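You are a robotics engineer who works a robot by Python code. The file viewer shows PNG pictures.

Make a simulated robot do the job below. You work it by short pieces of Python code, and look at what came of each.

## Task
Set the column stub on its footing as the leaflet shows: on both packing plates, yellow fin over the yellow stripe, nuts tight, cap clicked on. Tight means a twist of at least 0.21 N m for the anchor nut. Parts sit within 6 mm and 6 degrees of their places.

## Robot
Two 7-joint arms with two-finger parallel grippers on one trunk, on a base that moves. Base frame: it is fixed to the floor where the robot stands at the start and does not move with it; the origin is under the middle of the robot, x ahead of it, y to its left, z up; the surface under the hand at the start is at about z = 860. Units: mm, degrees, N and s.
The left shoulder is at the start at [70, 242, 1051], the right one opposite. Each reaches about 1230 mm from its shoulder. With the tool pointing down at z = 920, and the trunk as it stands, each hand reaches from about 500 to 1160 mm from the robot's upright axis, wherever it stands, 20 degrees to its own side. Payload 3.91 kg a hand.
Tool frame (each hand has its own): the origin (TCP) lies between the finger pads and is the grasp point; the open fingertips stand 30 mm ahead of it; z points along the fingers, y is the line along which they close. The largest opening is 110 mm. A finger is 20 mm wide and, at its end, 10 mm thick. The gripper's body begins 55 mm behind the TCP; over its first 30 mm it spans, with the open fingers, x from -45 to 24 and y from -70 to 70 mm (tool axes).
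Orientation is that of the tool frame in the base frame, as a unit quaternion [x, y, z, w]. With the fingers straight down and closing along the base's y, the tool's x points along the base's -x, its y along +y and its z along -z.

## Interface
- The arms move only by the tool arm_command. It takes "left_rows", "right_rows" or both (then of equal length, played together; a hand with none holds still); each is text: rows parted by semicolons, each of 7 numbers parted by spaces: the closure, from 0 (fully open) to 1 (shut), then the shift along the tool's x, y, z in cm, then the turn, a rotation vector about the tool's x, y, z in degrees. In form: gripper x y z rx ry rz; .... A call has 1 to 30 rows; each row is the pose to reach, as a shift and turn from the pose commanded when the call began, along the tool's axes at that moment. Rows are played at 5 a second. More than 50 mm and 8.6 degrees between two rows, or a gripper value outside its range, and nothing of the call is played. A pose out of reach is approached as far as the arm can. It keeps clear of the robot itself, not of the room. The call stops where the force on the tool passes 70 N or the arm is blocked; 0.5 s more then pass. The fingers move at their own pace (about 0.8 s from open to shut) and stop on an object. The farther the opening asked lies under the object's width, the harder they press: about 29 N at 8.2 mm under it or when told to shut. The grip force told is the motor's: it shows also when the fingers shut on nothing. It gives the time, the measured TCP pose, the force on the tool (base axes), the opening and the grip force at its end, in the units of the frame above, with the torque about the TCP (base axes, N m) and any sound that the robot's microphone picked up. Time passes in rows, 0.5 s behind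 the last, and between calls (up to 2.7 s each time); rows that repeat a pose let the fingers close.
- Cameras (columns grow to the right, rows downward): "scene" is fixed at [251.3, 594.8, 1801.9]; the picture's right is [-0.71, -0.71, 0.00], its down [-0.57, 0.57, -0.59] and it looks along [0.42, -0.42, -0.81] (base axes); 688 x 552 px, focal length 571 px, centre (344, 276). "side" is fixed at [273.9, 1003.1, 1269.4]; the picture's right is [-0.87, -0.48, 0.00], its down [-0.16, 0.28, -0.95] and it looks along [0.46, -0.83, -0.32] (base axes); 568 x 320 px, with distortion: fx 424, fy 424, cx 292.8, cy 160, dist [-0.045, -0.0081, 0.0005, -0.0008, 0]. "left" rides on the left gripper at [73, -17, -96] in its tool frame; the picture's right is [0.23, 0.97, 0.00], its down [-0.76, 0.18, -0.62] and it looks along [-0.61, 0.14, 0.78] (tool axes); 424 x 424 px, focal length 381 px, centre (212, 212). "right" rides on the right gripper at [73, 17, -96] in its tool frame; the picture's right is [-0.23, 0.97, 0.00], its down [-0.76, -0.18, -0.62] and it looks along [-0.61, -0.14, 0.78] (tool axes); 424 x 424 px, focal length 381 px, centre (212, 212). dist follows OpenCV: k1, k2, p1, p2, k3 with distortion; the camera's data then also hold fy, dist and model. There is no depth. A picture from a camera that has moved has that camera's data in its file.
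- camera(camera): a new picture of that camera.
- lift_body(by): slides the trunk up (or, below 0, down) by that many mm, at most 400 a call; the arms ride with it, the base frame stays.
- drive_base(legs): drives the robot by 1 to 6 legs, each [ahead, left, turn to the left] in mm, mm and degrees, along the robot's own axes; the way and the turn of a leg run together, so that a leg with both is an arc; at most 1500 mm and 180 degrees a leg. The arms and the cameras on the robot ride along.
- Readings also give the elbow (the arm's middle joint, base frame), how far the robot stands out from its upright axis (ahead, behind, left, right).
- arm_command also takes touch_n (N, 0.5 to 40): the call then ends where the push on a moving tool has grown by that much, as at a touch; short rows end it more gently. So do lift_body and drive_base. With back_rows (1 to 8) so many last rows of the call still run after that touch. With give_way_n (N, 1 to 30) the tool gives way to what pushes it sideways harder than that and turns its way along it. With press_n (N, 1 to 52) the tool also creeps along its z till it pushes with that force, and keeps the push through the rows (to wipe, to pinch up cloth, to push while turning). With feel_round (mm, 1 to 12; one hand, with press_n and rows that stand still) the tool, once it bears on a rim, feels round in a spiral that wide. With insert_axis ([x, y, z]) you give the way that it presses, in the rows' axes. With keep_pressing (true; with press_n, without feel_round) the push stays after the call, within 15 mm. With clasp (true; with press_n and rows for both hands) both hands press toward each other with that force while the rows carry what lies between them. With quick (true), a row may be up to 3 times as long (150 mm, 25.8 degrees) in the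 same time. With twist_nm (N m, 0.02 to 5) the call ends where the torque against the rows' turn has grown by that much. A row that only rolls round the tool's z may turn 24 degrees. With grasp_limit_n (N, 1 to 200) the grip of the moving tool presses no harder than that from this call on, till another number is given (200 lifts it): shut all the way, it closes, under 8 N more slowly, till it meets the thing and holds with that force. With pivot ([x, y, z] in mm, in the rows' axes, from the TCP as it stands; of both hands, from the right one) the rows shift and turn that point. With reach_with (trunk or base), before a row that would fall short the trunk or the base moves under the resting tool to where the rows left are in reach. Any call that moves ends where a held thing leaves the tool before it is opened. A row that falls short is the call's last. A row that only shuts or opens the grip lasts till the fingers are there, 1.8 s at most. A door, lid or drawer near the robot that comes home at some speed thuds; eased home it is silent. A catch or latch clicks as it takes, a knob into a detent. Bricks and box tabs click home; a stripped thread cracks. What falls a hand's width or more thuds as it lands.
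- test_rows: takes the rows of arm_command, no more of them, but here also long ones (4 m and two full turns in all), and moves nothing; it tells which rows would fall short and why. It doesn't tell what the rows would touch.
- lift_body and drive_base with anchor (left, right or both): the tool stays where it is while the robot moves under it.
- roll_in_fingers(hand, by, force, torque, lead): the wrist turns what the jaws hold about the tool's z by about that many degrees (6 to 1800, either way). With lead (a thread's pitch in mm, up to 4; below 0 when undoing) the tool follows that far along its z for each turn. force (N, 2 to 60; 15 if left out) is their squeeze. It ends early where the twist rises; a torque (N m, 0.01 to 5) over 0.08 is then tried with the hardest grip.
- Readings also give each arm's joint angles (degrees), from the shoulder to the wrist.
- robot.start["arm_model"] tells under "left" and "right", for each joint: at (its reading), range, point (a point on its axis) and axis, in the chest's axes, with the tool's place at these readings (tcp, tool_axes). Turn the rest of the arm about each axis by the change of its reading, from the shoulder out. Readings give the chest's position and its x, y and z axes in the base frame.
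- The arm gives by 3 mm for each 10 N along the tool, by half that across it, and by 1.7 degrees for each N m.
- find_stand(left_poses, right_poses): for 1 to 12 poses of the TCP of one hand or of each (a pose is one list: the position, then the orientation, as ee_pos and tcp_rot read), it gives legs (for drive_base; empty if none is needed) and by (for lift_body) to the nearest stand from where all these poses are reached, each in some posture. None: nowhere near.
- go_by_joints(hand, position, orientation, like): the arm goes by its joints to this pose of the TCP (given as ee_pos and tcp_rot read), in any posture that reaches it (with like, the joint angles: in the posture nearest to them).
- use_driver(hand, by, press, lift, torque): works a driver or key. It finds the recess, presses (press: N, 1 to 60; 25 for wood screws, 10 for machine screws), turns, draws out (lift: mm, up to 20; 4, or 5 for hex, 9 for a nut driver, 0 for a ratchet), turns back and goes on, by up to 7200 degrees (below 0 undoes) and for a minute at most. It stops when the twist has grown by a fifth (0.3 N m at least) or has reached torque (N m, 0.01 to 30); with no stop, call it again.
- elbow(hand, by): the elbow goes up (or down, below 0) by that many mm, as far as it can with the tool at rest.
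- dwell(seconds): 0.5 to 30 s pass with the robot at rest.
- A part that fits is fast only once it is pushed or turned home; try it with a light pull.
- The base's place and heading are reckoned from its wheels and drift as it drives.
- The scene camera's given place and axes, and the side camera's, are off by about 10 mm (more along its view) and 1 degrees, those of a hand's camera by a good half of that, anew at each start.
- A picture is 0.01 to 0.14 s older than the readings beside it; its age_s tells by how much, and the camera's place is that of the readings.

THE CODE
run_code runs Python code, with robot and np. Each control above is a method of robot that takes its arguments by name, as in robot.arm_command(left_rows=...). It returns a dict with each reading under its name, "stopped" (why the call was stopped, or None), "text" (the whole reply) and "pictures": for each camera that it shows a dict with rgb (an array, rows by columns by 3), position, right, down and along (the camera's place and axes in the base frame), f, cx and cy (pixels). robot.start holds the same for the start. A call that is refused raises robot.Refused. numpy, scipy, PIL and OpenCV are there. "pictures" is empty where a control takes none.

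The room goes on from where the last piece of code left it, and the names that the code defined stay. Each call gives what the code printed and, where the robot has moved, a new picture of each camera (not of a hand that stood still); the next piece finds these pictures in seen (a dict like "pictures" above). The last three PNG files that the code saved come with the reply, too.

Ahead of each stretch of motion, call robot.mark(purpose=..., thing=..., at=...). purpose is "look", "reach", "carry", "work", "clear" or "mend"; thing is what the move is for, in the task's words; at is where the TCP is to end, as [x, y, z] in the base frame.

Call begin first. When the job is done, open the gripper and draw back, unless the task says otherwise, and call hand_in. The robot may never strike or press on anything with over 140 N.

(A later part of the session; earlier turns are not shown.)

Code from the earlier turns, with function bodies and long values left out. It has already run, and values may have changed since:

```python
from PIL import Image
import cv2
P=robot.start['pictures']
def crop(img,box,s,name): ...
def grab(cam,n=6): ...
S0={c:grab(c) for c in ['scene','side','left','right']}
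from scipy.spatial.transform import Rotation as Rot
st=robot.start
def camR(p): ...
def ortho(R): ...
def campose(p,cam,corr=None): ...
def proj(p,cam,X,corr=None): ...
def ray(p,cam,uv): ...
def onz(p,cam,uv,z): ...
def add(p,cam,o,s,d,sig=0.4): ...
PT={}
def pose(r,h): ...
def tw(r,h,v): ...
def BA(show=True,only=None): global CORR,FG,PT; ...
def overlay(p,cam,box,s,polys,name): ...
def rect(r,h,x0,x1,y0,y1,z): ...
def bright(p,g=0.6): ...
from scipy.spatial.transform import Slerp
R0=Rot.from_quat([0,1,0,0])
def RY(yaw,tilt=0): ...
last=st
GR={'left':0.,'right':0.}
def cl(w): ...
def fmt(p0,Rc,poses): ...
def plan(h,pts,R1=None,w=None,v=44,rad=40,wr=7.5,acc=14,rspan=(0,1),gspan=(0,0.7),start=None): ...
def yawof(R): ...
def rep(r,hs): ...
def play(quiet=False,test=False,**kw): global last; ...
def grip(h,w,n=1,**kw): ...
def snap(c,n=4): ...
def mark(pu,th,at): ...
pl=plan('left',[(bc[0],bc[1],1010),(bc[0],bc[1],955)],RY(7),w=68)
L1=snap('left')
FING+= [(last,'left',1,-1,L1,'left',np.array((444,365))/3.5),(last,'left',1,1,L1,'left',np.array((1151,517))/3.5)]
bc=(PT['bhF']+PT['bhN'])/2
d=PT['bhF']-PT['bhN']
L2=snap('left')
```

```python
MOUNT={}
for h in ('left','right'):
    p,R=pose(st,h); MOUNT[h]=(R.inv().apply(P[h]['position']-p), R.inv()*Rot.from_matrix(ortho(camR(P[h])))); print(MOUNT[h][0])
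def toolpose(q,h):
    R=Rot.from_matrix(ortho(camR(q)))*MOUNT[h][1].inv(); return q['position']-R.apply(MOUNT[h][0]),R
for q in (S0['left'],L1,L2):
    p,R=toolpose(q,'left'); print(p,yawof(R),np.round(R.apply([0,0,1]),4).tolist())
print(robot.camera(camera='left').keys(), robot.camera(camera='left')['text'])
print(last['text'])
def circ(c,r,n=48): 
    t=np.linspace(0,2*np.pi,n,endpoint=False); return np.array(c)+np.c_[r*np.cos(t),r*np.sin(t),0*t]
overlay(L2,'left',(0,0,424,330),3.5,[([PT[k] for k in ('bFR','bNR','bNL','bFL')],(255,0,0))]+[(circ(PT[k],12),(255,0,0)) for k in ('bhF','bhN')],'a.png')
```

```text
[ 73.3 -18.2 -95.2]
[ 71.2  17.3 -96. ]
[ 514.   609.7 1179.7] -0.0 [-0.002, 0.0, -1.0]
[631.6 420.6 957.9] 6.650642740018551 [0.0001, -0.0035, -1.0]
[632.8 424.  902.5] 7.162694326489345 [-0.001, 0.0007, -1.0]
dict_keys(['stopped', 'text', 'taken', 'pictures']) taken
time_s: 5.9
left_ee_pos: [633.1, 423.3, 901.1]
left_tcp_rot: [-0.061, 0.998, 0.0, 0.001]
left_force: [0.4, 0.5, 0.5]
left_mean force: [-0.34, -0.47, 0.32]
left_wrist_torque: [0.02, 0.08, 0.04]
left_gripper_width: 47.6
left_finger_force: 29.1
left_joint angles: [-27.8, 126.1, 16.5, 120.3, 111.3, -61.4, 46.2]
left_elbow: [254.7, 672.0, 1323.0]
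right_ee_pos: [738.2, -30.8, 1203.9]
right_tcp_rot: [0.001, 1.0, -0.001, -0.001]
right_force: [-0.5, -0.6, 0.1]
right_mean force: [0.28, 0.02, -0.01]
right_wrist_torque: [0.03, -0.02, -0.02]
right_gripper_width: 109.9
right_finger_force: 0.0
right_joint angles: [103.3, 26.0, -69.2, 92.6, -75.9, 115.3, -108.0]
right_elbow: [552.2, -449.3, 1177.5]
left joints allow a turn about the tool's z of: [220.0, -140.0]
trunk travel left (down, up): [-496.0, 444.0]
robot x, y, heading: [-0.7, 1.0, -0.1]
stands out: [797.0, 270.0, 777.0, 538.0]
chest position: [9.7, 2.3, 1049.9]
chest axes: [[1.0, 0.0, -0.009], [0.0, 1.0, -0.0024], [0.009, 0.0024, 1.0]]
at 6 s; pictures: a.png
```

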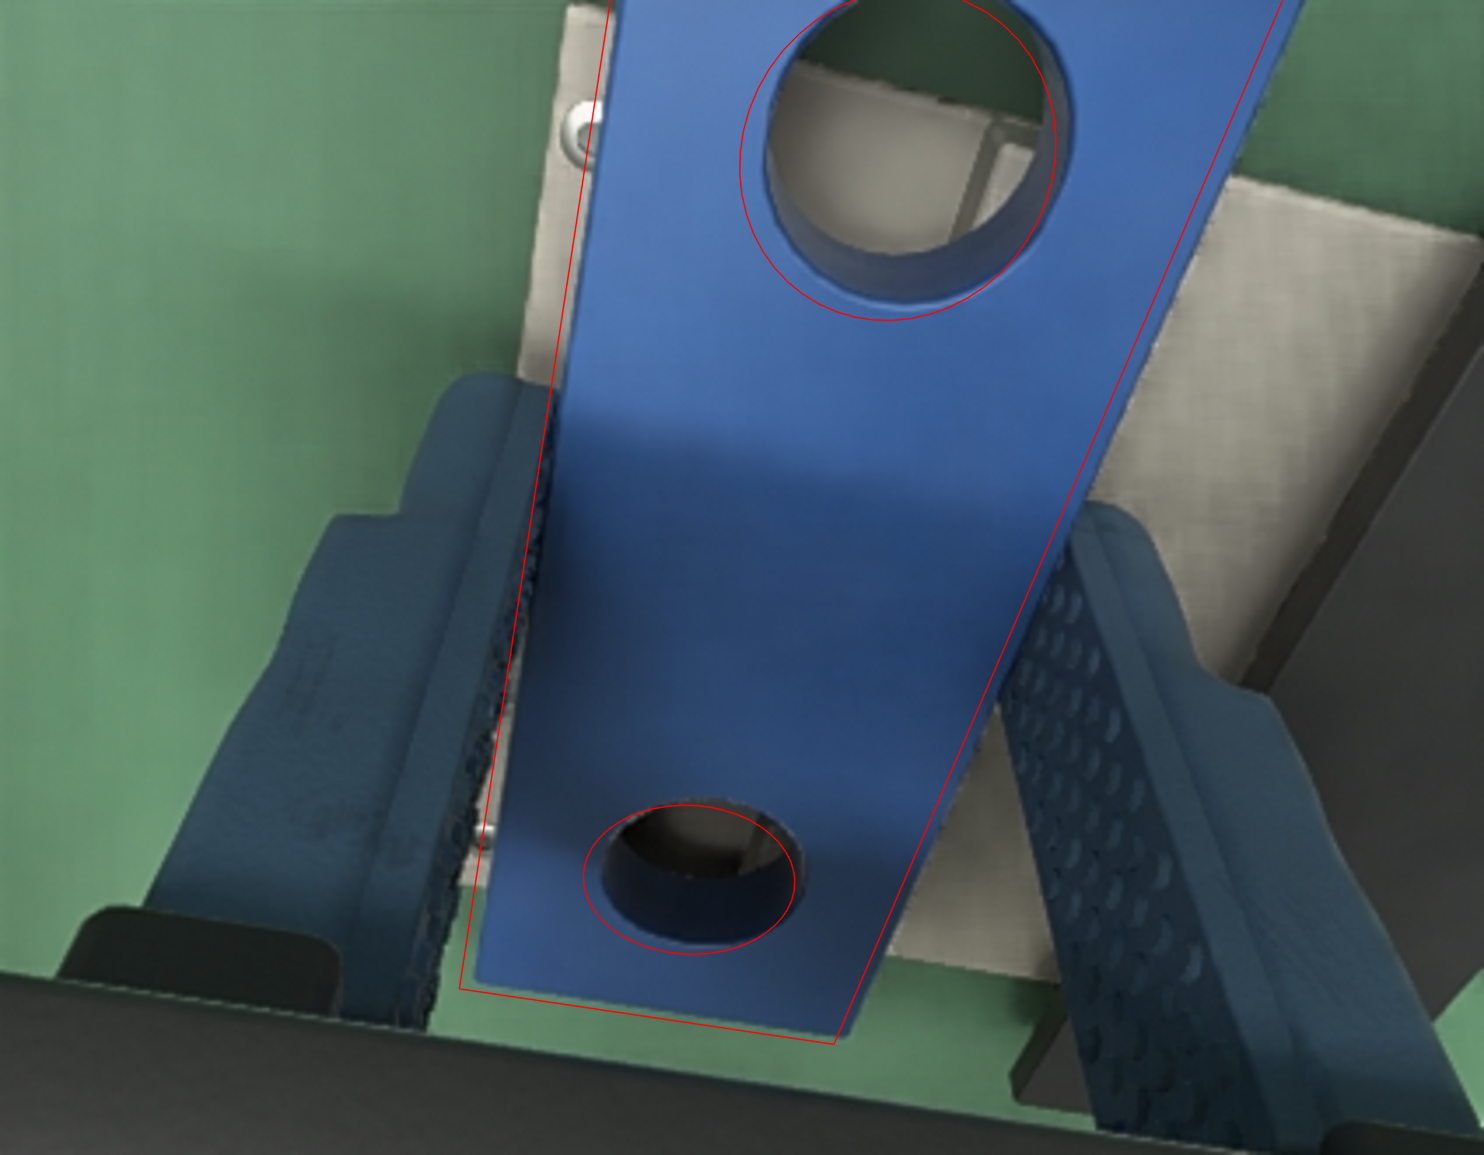

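```python
MOUNT['left']=(np.array([73.,-17.3,-95.8]),MOUNT['left'][1]); MOUNT['right']=(np.array([72.6,17.2,-96.]),MOUNT['right'][1])
CMD={h:pose(last,h) for h in ('left','right')}
CMD['left']=(np.array([633,423,901.7]),RY(7))
def blend(a,b,t): return a[0]+(b[0]-a[0])*t, a[1]*Rot.from_rotvec((a[1].inv()*b[1]).as_rotvec()*t)
def meas(r,h):
    m=pose(r,h)
    if h in r['pictures']: m=blend(m,toolpose(r['pictures'][h],h),0.5)
    return m
_plan=plan
def plan(h,pts,R1=None,start=None,**k): return _plan(h,pts,R1,start=start or CMD[h],**k)
LOG=[]
def play(quiet=False,test=False,**kw):
    global last
    pl={h:kw.pop(h) for h in ('left','right') if h in kw}
    n=max(len(v) for v in pl.values())
    args={h+'_rows':fmt(*CMD[h],v+[v[-1]]*(n-len(v))) for h,v in pl.items()}
    if test: print(n,robot.test_rows(**args)['text']); return
    r=robot.arm_command(**args,**kw); last=r
    for h,v in pl.items():
        GR[h]=v[-1][0]; tgt=(np.array(v[-1][1],float),v[-1][2]); m=meas(r,h); LOG.append((h,tgt,pose(r,h),m))
        CMD[h]=m if (r['stopped'] or 'press_n' in kw or 'give_way_n' in kw) else blend(tgt,m,0.25)
        if not quiet: print('  err',m[0]-tgt[0],'cam-read',(m[0]-pose(r,h)[0])*2)
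    if not quiet or r['stopped']: rep(r,pl)
    return r
def grip(h,w,n=1,**kw): return play(**{h:[(cl(w),*CMD[h])]*n},**kw)
sl_=(PT['sFL']+PT['sNL'])/2
p=CMD['left'][0]
pl=plan('left',[p+(0,0,105),(sl_[0],sl_[1],1020),(sl_[0],sl_[1],995)],RY(6.7))
play(left=pl,test=True)
mark('carry','blue packing plate',(sl_[0],sl_[1],938))
play(left=pl)
L3=snap('left')
tp=toolpose(L3,'left')
def tv(tp,v): return tp[0]+tp[1].apply(v)
overlay(L3,'left',(0,0,424,330),3.5,[(circ(tv(tp,(x,0,z)),12),(255,0,0)) for x in (40,-40) for z in (18,30)]+[(circ(PT[k],6.5),(0,255,0)) for k in ('sNL','sFL')],'a.png')
```

```text
10 every row is in reach
  err [1.3 1.5 0.2] cam-read [0. 0. 0.]
left t 8.4 pos [709.3 265.  995.2] yaw 7.0 zax [0.002, -0.002, -1.0] F [0.7, 0.0, -5.1] T [0.03, 0.02, -0.02] w 47.6 gf 29.2 J [-39.7, 136.9, 40.4, 112.1, 119.3, -69.3, 55.2] stop: None
    ["left joints allow a turn about the tool's z of: [230.0, -120.0]"]
at 8 s; pictures: scene, left, side, a.png
```

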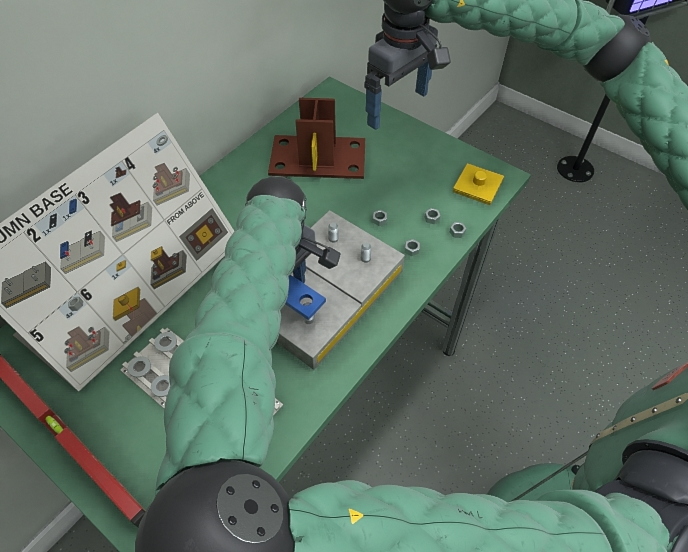

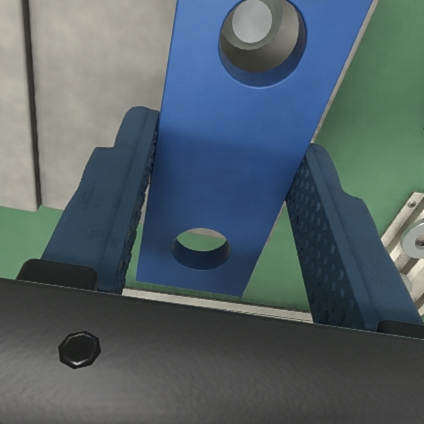

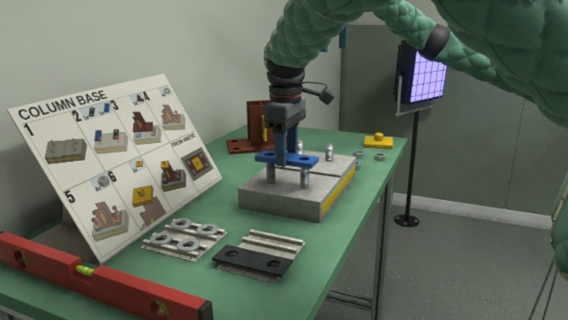

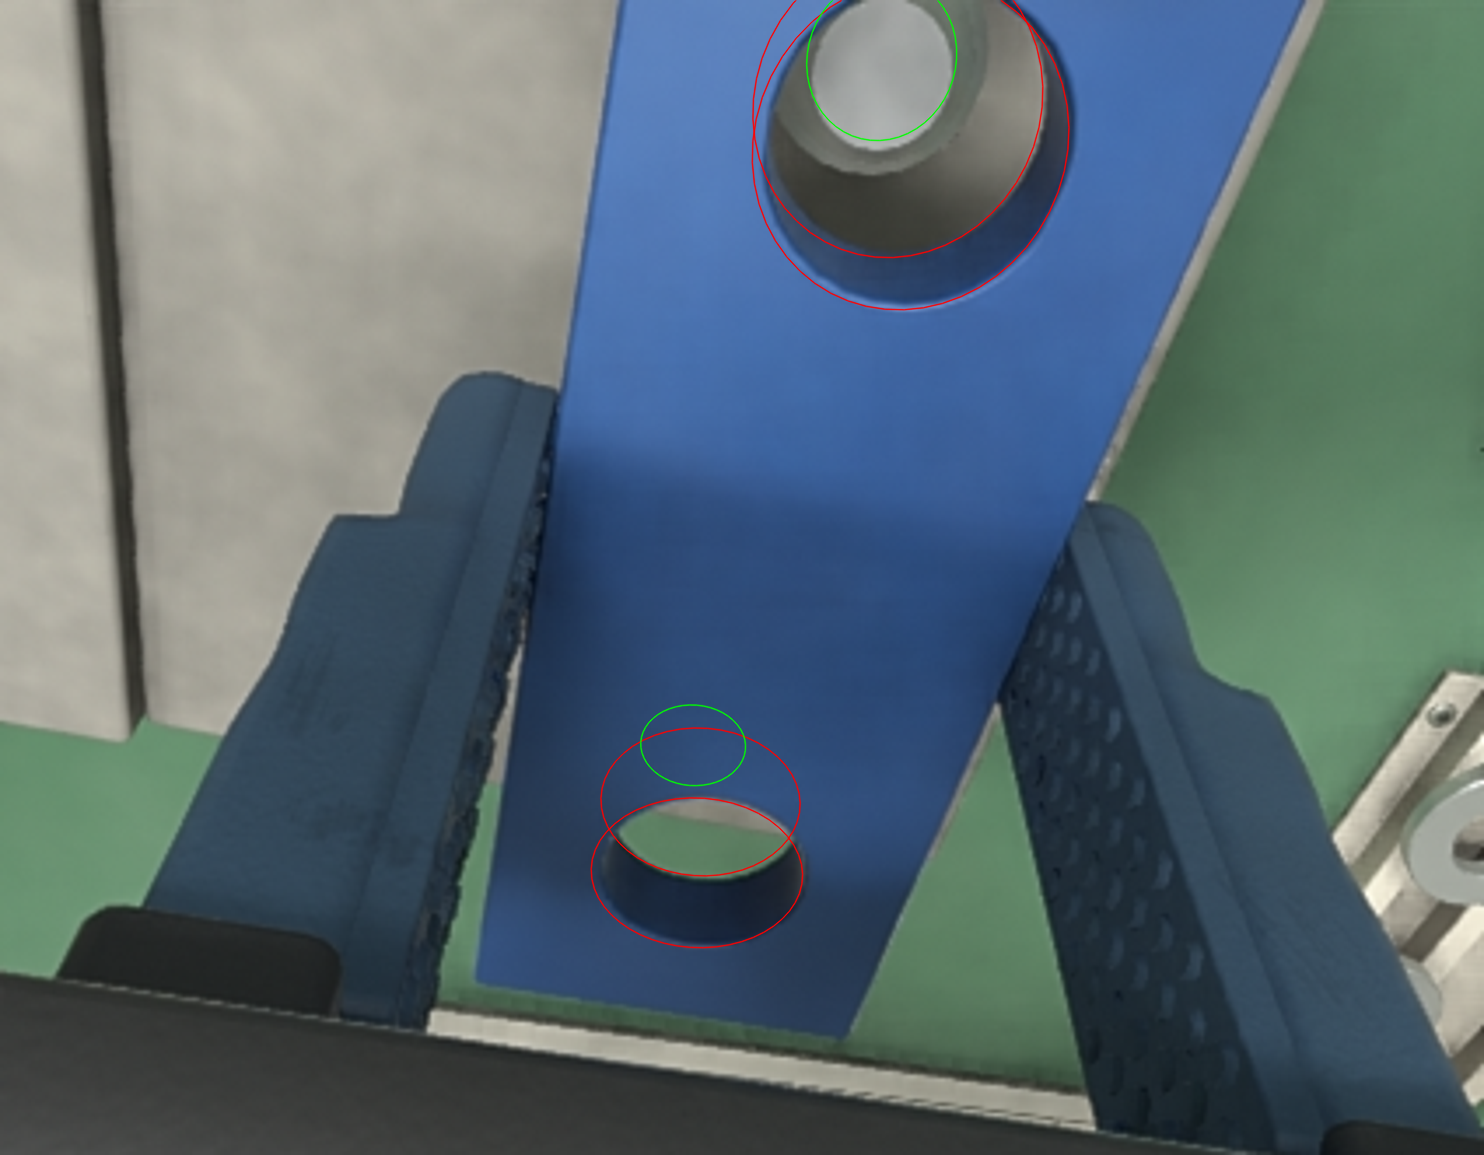

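```python
def meas(r,h): return blend(pose(r,h),toolpose(robot.camera(camera=h)['pictures'][h],h),0.5)
s=onz(L3,'left',np.array((882,74))/3.5,957.7); hN=onz(L3,'left',np.array((920,146))/3.5,tp[0][2]-18); hF=onz(L3,'left',np.array((704,875))/3.5,tp[0][2]-18)
print(tp[0],s,hN,hF,PT['sFL'])
d=((s-hN)+(PT['sFL']+s-PT['sNL']-hF))/2; d[2]=0; print(d)
p=CMD['left'][0]+d; R=RY(6.7)
def line(h,p0,p1,n,R=None,w=None):
    R=CMD[h][1] if R is None else R; g=GR[h] if w is None else cl(w)
    return [(g,np.array(p0,float)+(np.array(p1,float)-p0)*(i+1)/n,R) for i in range(n)]
play(left=[(1,p+(0,0,-3),R)]+line('left',p+(0,0,-3),p+(0,0,-60),8,R),touch_n=7)
```

```text
[709.8 265.3 995.8] [669.3 259.2 957.7] [669.2 260.8 977.8] [749.  270.9 977.8] [747.5 268.2 957.7]
[-0.2 -1.9  0. ]
  err [1.3 1.3 5.8] cam-read [ 1.6 -1.1 -0.2]
left t 11.6 pos [708.6 263.8 941. ] yaw 7.0 zax [0.002, 0.0, -1.0] F [-0.9, -0.4, -1.7] T [0.07, -0.14, 0.03] w 47.6 gf 28.4 J [-43.0, 137.7, 38.5, 113.4, 116.2, -64.6, 56.8] stop: stopped in row 9 (left hand): the force on the tool changed by as much as was asked; the commanded pose now lies on the row's line, as far along as the tool got
    ["left joints allow a turn about the tool's z of: [230.0, -120.0]", "stopped in row 9 (left hand): the force on the tool changed by as much as was asked; the commanded pose now lies on the row's line, as far along as the tool got"]
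at 12 s; pictures: scene, left, side
```

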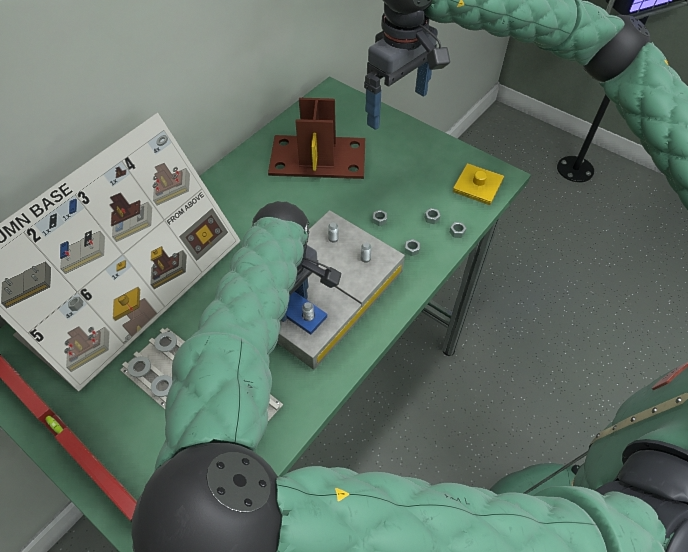

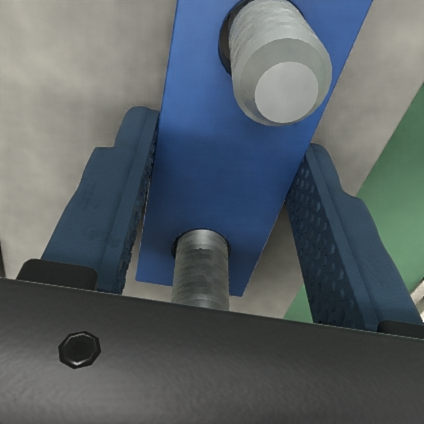

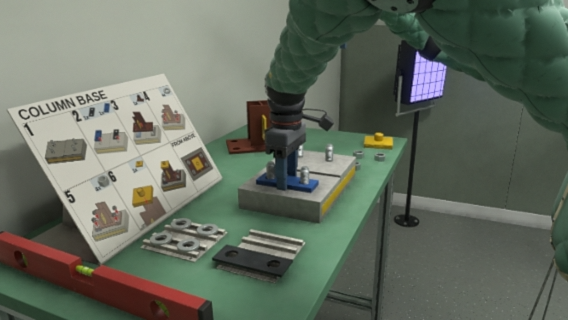

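```python
L4=snap('left'); D4=snap('side')
crop(D4['rgb'],(230,150,360,230),9,'a.png')
overlay(L4,'left',(100,0,424,330),3.5,[(circ(PT[k],6.2),(0,255,0)) for k in ('sNL','sFL')]+[(circ(PT[k]-(0,0,5),9.5),(255,255,0)) for k in ('sNL','sFL')],'b.png')
```

```text
at 12 s; pictures: a.png, b.png
```

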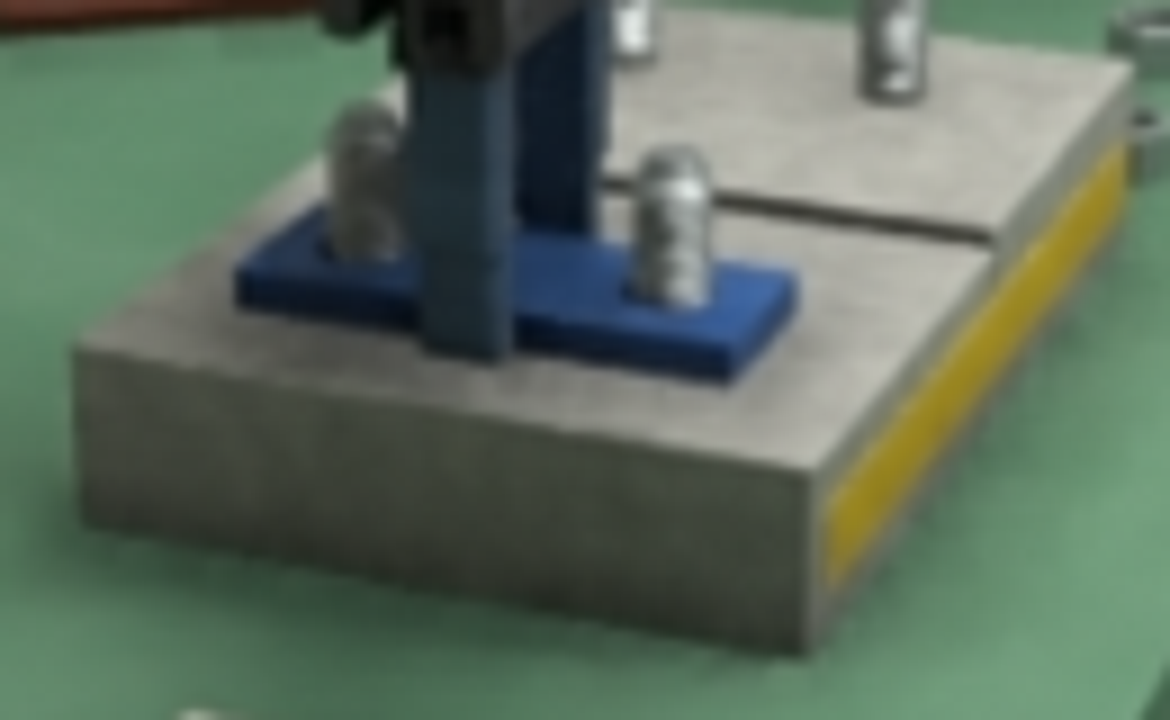

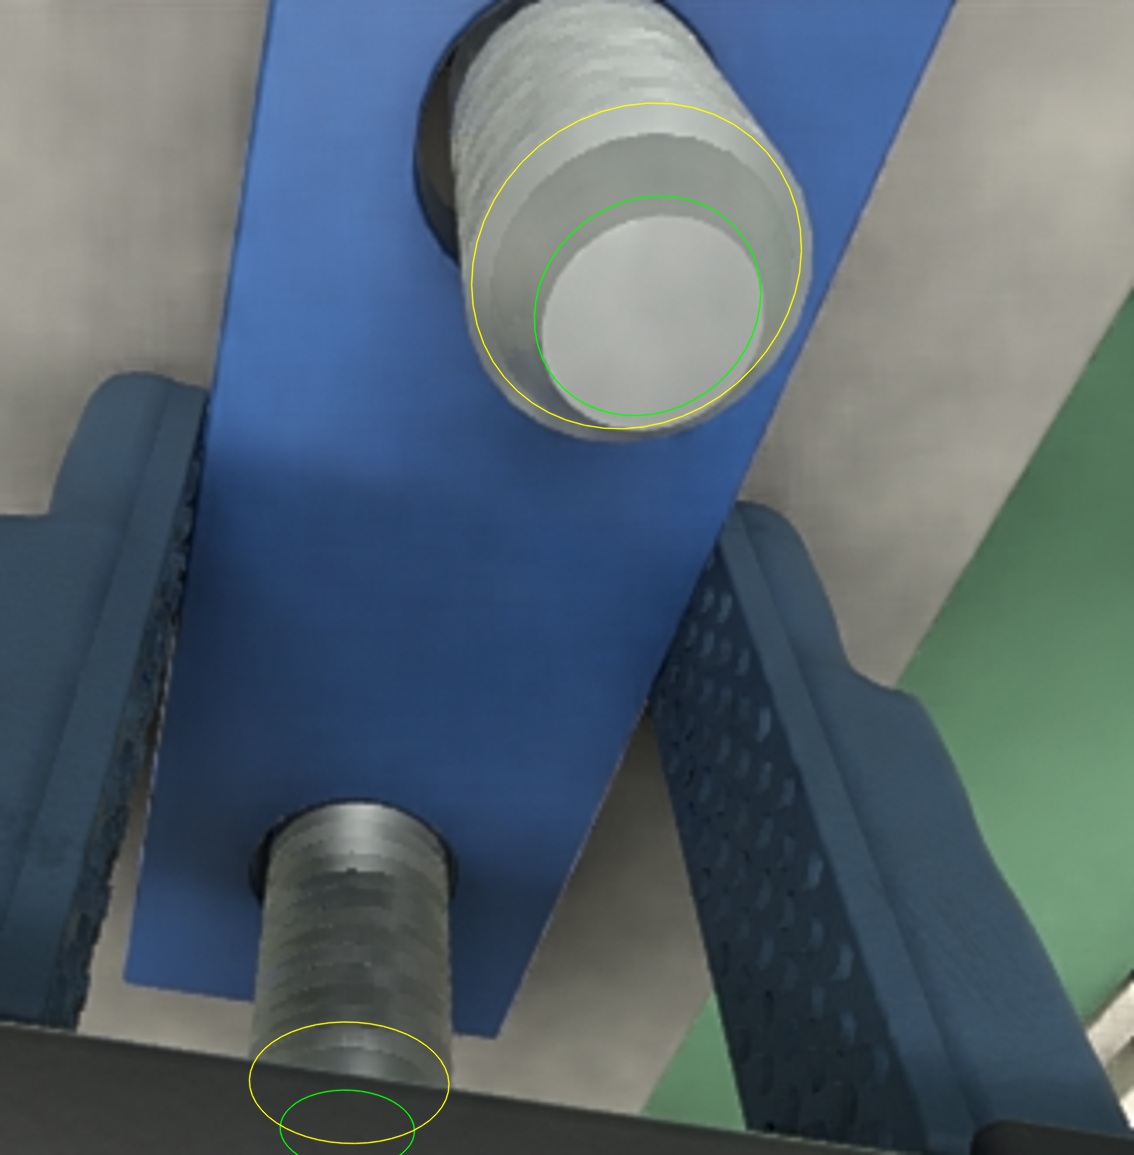

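```python
CMD['left']=(np.array([p[0]+0.5,p[1]+0.5,941.]),RY(6.8))
mark('clear','blue packing plate',CMD['left'][0]+(0,0,70))
grip('left',68)
L5=snap('left')
kc=(PT['khF']+PT['khN'])/2
mark('reach','black packing plate',(kc[0],kc[1],902))
p=CMD['left'][0]
pl=plan('left',[p+(0,0,80),(kc[0],kc[1],985),(kc[0],kc[1],902)],RY(7),rad=35,acc=12)
play(left=pl)
L6=snap('left')
overlay(L6,'left',(0,0,424,330),3,[([PT[k] for k in ('kFR','kNR','kNL','kFL')],(255,0,0))]+[(circ(PT[k],11.75),(255,0,0)) for k in ('khF','khN')],'a.png')
Image.fromarray(np.hstack([L4['rgb'],L5['rgb']])).resize((1696,848)).save('b.png')
```

```text
err [0.  1.  0.1] cam-read [-0.6 -0.1 -1. ]
left t 12.1 pos [708.9 263.5 941.6] yaw 7.0 zax [0.002, -0.002, -1.0] F [0.2, -0.1, -0.2] T [-0.02, -0.01, 0.01] w 67.8 gf 0.1 J [-43.0, 137.7, 38.5, 113.4, 116.2, -64.6, 56.8] stop: None
    ["left joints allow a turn about the tool's z of: [230.0, -120.0]"]
  err [-0.   0.5 -0.2] cam-read [ 1.  -0.2  0.4]
left t 15.3 pos [638.9 502.6 901.6] yaw 7.0 zax [0.0, -0.002, -1.0] F [-0.9, 0.4, 0.0] T [-0.01, 0.02, 0.02] w 67.8 gf 0.1 J [-32.4, 110.0, 27.6, 115.7, 102.3, -76.8, 41.5] stop: None
    ["left joints allow a turn about the tool's z of: [210.0, -150.0]"]
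at 15 s; pictures: scene, left, side, a.png, b.png
```

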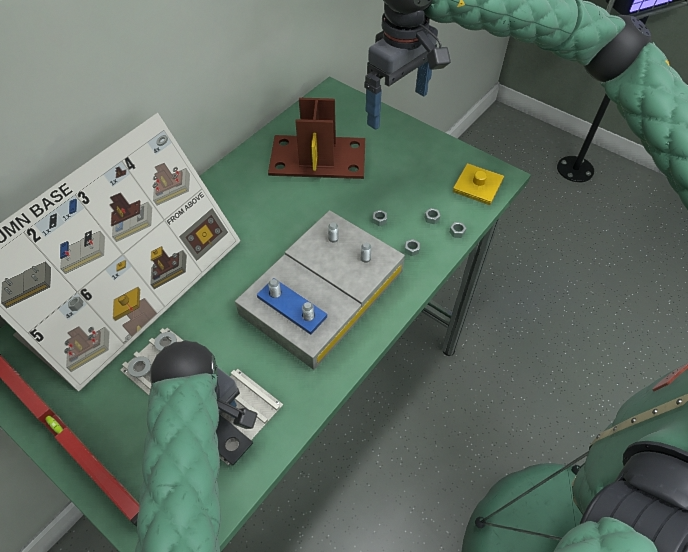

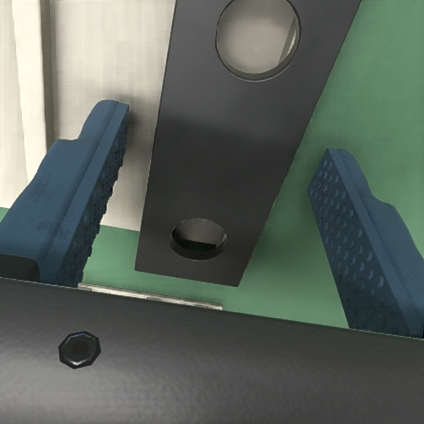

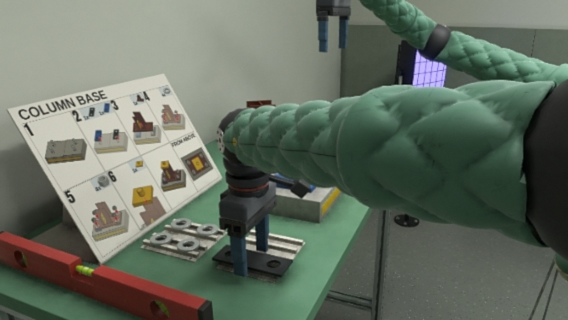

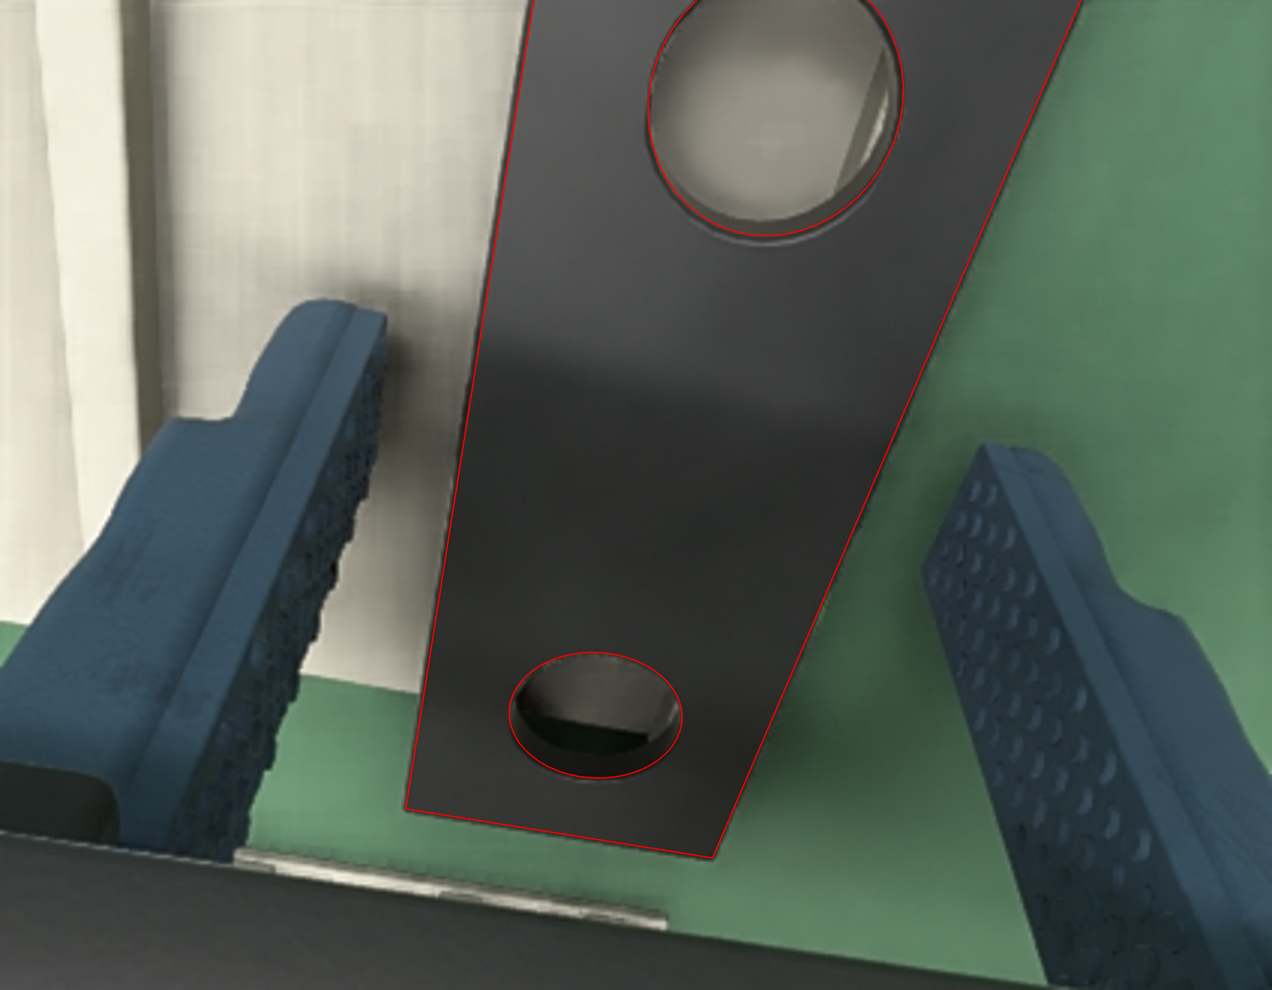

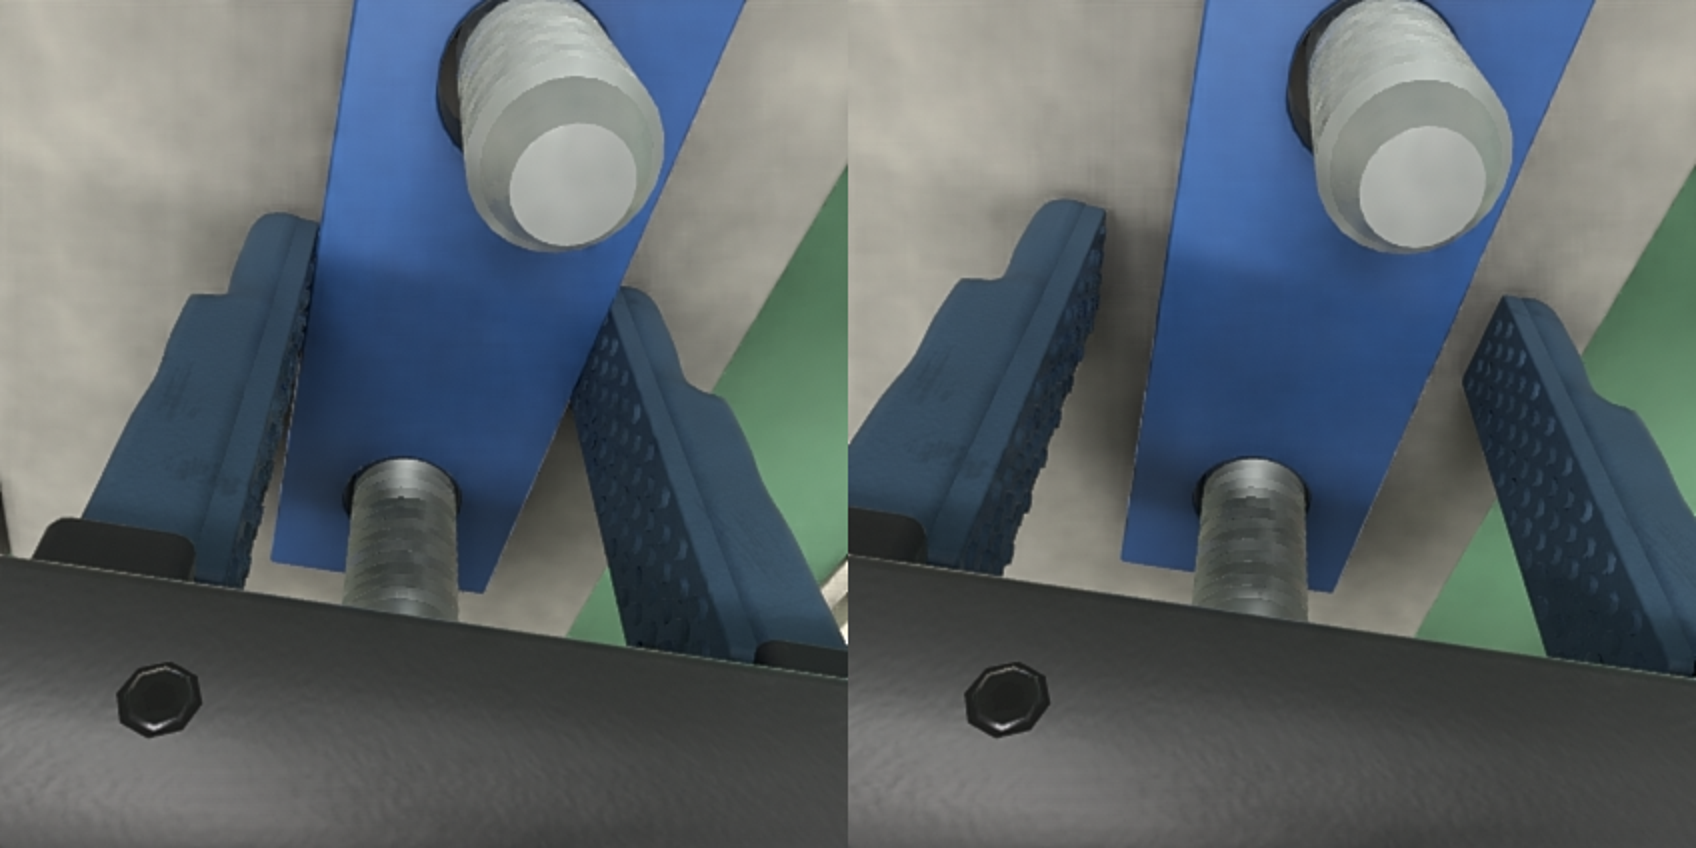

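```python
grip('left',0)
L7=snap('left')
sr=(PT['sFR']+PT['sNR'])/2
cc=np.mean([PT[k] for k in ('tFR','tBR','tFL','tBL')],0); print(cc, np.mean([PT[k] for k in ('cFR','cBR','cFL','cBL')],0))
p=CMD['left'][0]
plL=plan('left',[p+(0,0,110),(sr[0],sr[1],1022),(sr[0],sr[1],996)],RY(6.5))
for yaw in (-48,42):
    plR=plan('right',[(cc[0],cc[1],1130),(cc[0],cc[1],1065)],RY(yaw),w=110)
    play(left=plL,right=plR,test=True)
    pl=[(0,(cc[0],cc[1],1130),RY(yaw)),(0,(cc[0],cc[1],990),RY(yaw)),(0,(cc[0],cc[1],1110),RY(yaw)),(0,(718,179,1110),RY(yaw+54.6)),(0,(718,179,1050),RY(yaw+54.6))]
    play(right=pl,test=True)
```

```text
err [ 0.2  0.4 -0.3] cam-read [ 1.1 -0.2  0.4]
left t 16.4 pos [639.  502.7 901.5] yaw 7.0 zax [0.002, -0.002, -1.0] F [-1.7, -0.3, 0.7] T [-0.11, 0.15, -0.02] w 47.5 gf 28.2 J [-32.4, 110.0, 27.5, 115.7, 102.2, -76.8, 41.5] stop: None
    ["left joints allow a turn about the tool's z of: [210.0, -150.0]"]
[1000.7  -77.8  998.9] [999.8 -77.  868.7]
15 every row is in reach
5 every row is in reach
15 right hand would fall short: row 8, 9, 10, 11, 12, 13, 14, 15 (row 8: joint 7 at its end (1 is at the shoulder); short by 15.0 mm and 2.0 degrees; another posture of the arm reaches the last pose; with reach_with the robot looks for a place from which the rows are in reach)
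5 right hand would fall short: row 1, 2, 3, 4, 5 (row 1: joint 7 at its end (1 is at the shoulder); short by 46.0 mm and 7.0 degrees; another posture of the arm reaches the last pose; with reach_with the robot looks for a place from which the rows are in reach)
at 16 s; pictures: scene, left, side
```

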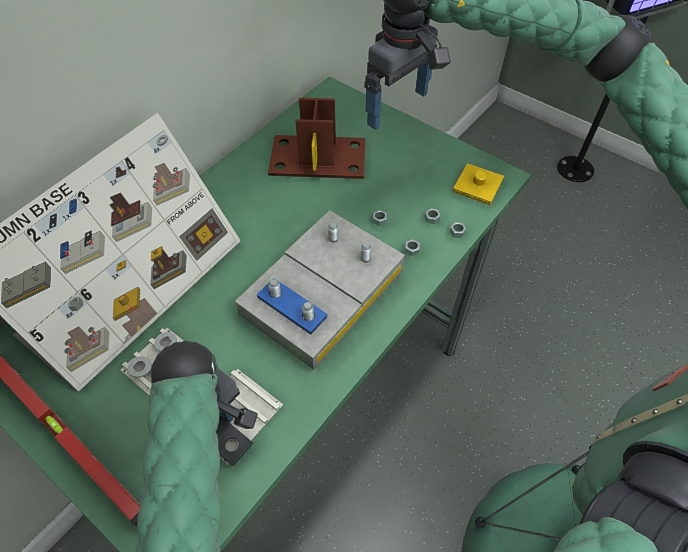

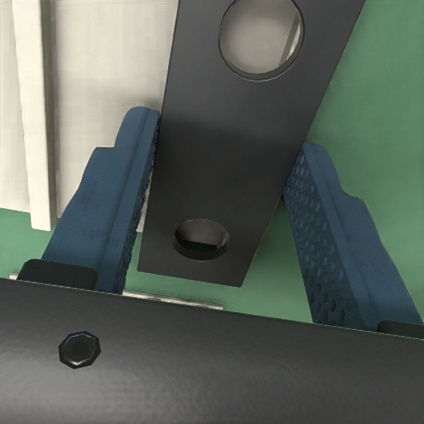

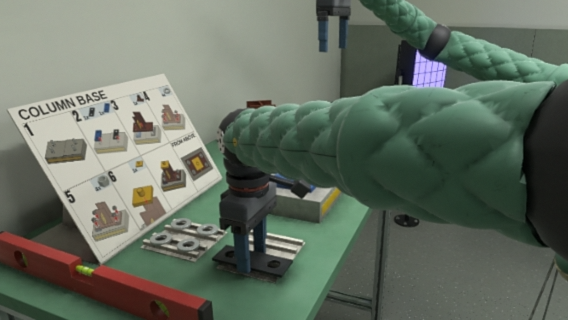

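```python
plR=plan('right',[(cc[0],cc[1],1130),(cc[0],cc[1],1065)],RY(-48),w=45)
mark('carry','black packing plate',(sr[0],sr[1],946))
play(left=plL,right=plR)
L8=snap('left'); R1=snap('right')
tp=toolpose(L8,'left')
overlay(L8,'left',(0,0,424,330),3.5,[(circ(tv(tp,(x,0,z)),11.75),(255,0,0)) for x in (40,-40) for z in (24,)]+[(circ(PT[k],6.2),(0,255,0)) for k in ('sNR','sFR')],'a.png')
overlay(bright(R1),'right',(0,0,424,330),3.5,[([PT[k] for k in ('tFR','tBR','tBL','tFL')],(255,255,0)),([PT[k] for k in ('cFR','cBR','cBL','cFL')],(255,255,0))]+[(circ(PT[k],11.75),(255,255,0)) for k in ('chBR','chFL','chFR')],'b.png')
```

```text
err [ 0.8  0.5 -0.2] cam-read [-0.8 -1.3  1.8]
  err [-1.2 -2.   3.5] cam-read [0.3 0.3 1.7]
left t 20.6 pos [728.6  95.9 994.9] yaw 6.5 zax [-0.002, 0.004, -1.0] F [-0.1, -0.4, -1.4] T [0.02, 0.01, -0.02] w 47.5 gf 28.9 J [-56.1, 146.2, 62.8, 107.3, 114.4, -76.4, 70.4] stop: None
right t 20.6 pos [ 999.3  -79.9 1067.7] yaw -47.9 zax [-0.001, -0.006, -1.0] F [-0.3, 0.4, 0.5] T [0.02, 0.01, 0.0] w 45.9 gf 0.1 J [105.3, 16.7, -94.1, 55.5, -78.6, 98.2, -93.0] stop: None
    ["left joints allow a turn about the tool's z of: [240.0, -100.0]", "right joints allow a turn about the tool's z of: [270.0, -70.0]"]
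at 21 s; pictures: scene, right, left, side, a.png, b.png
```

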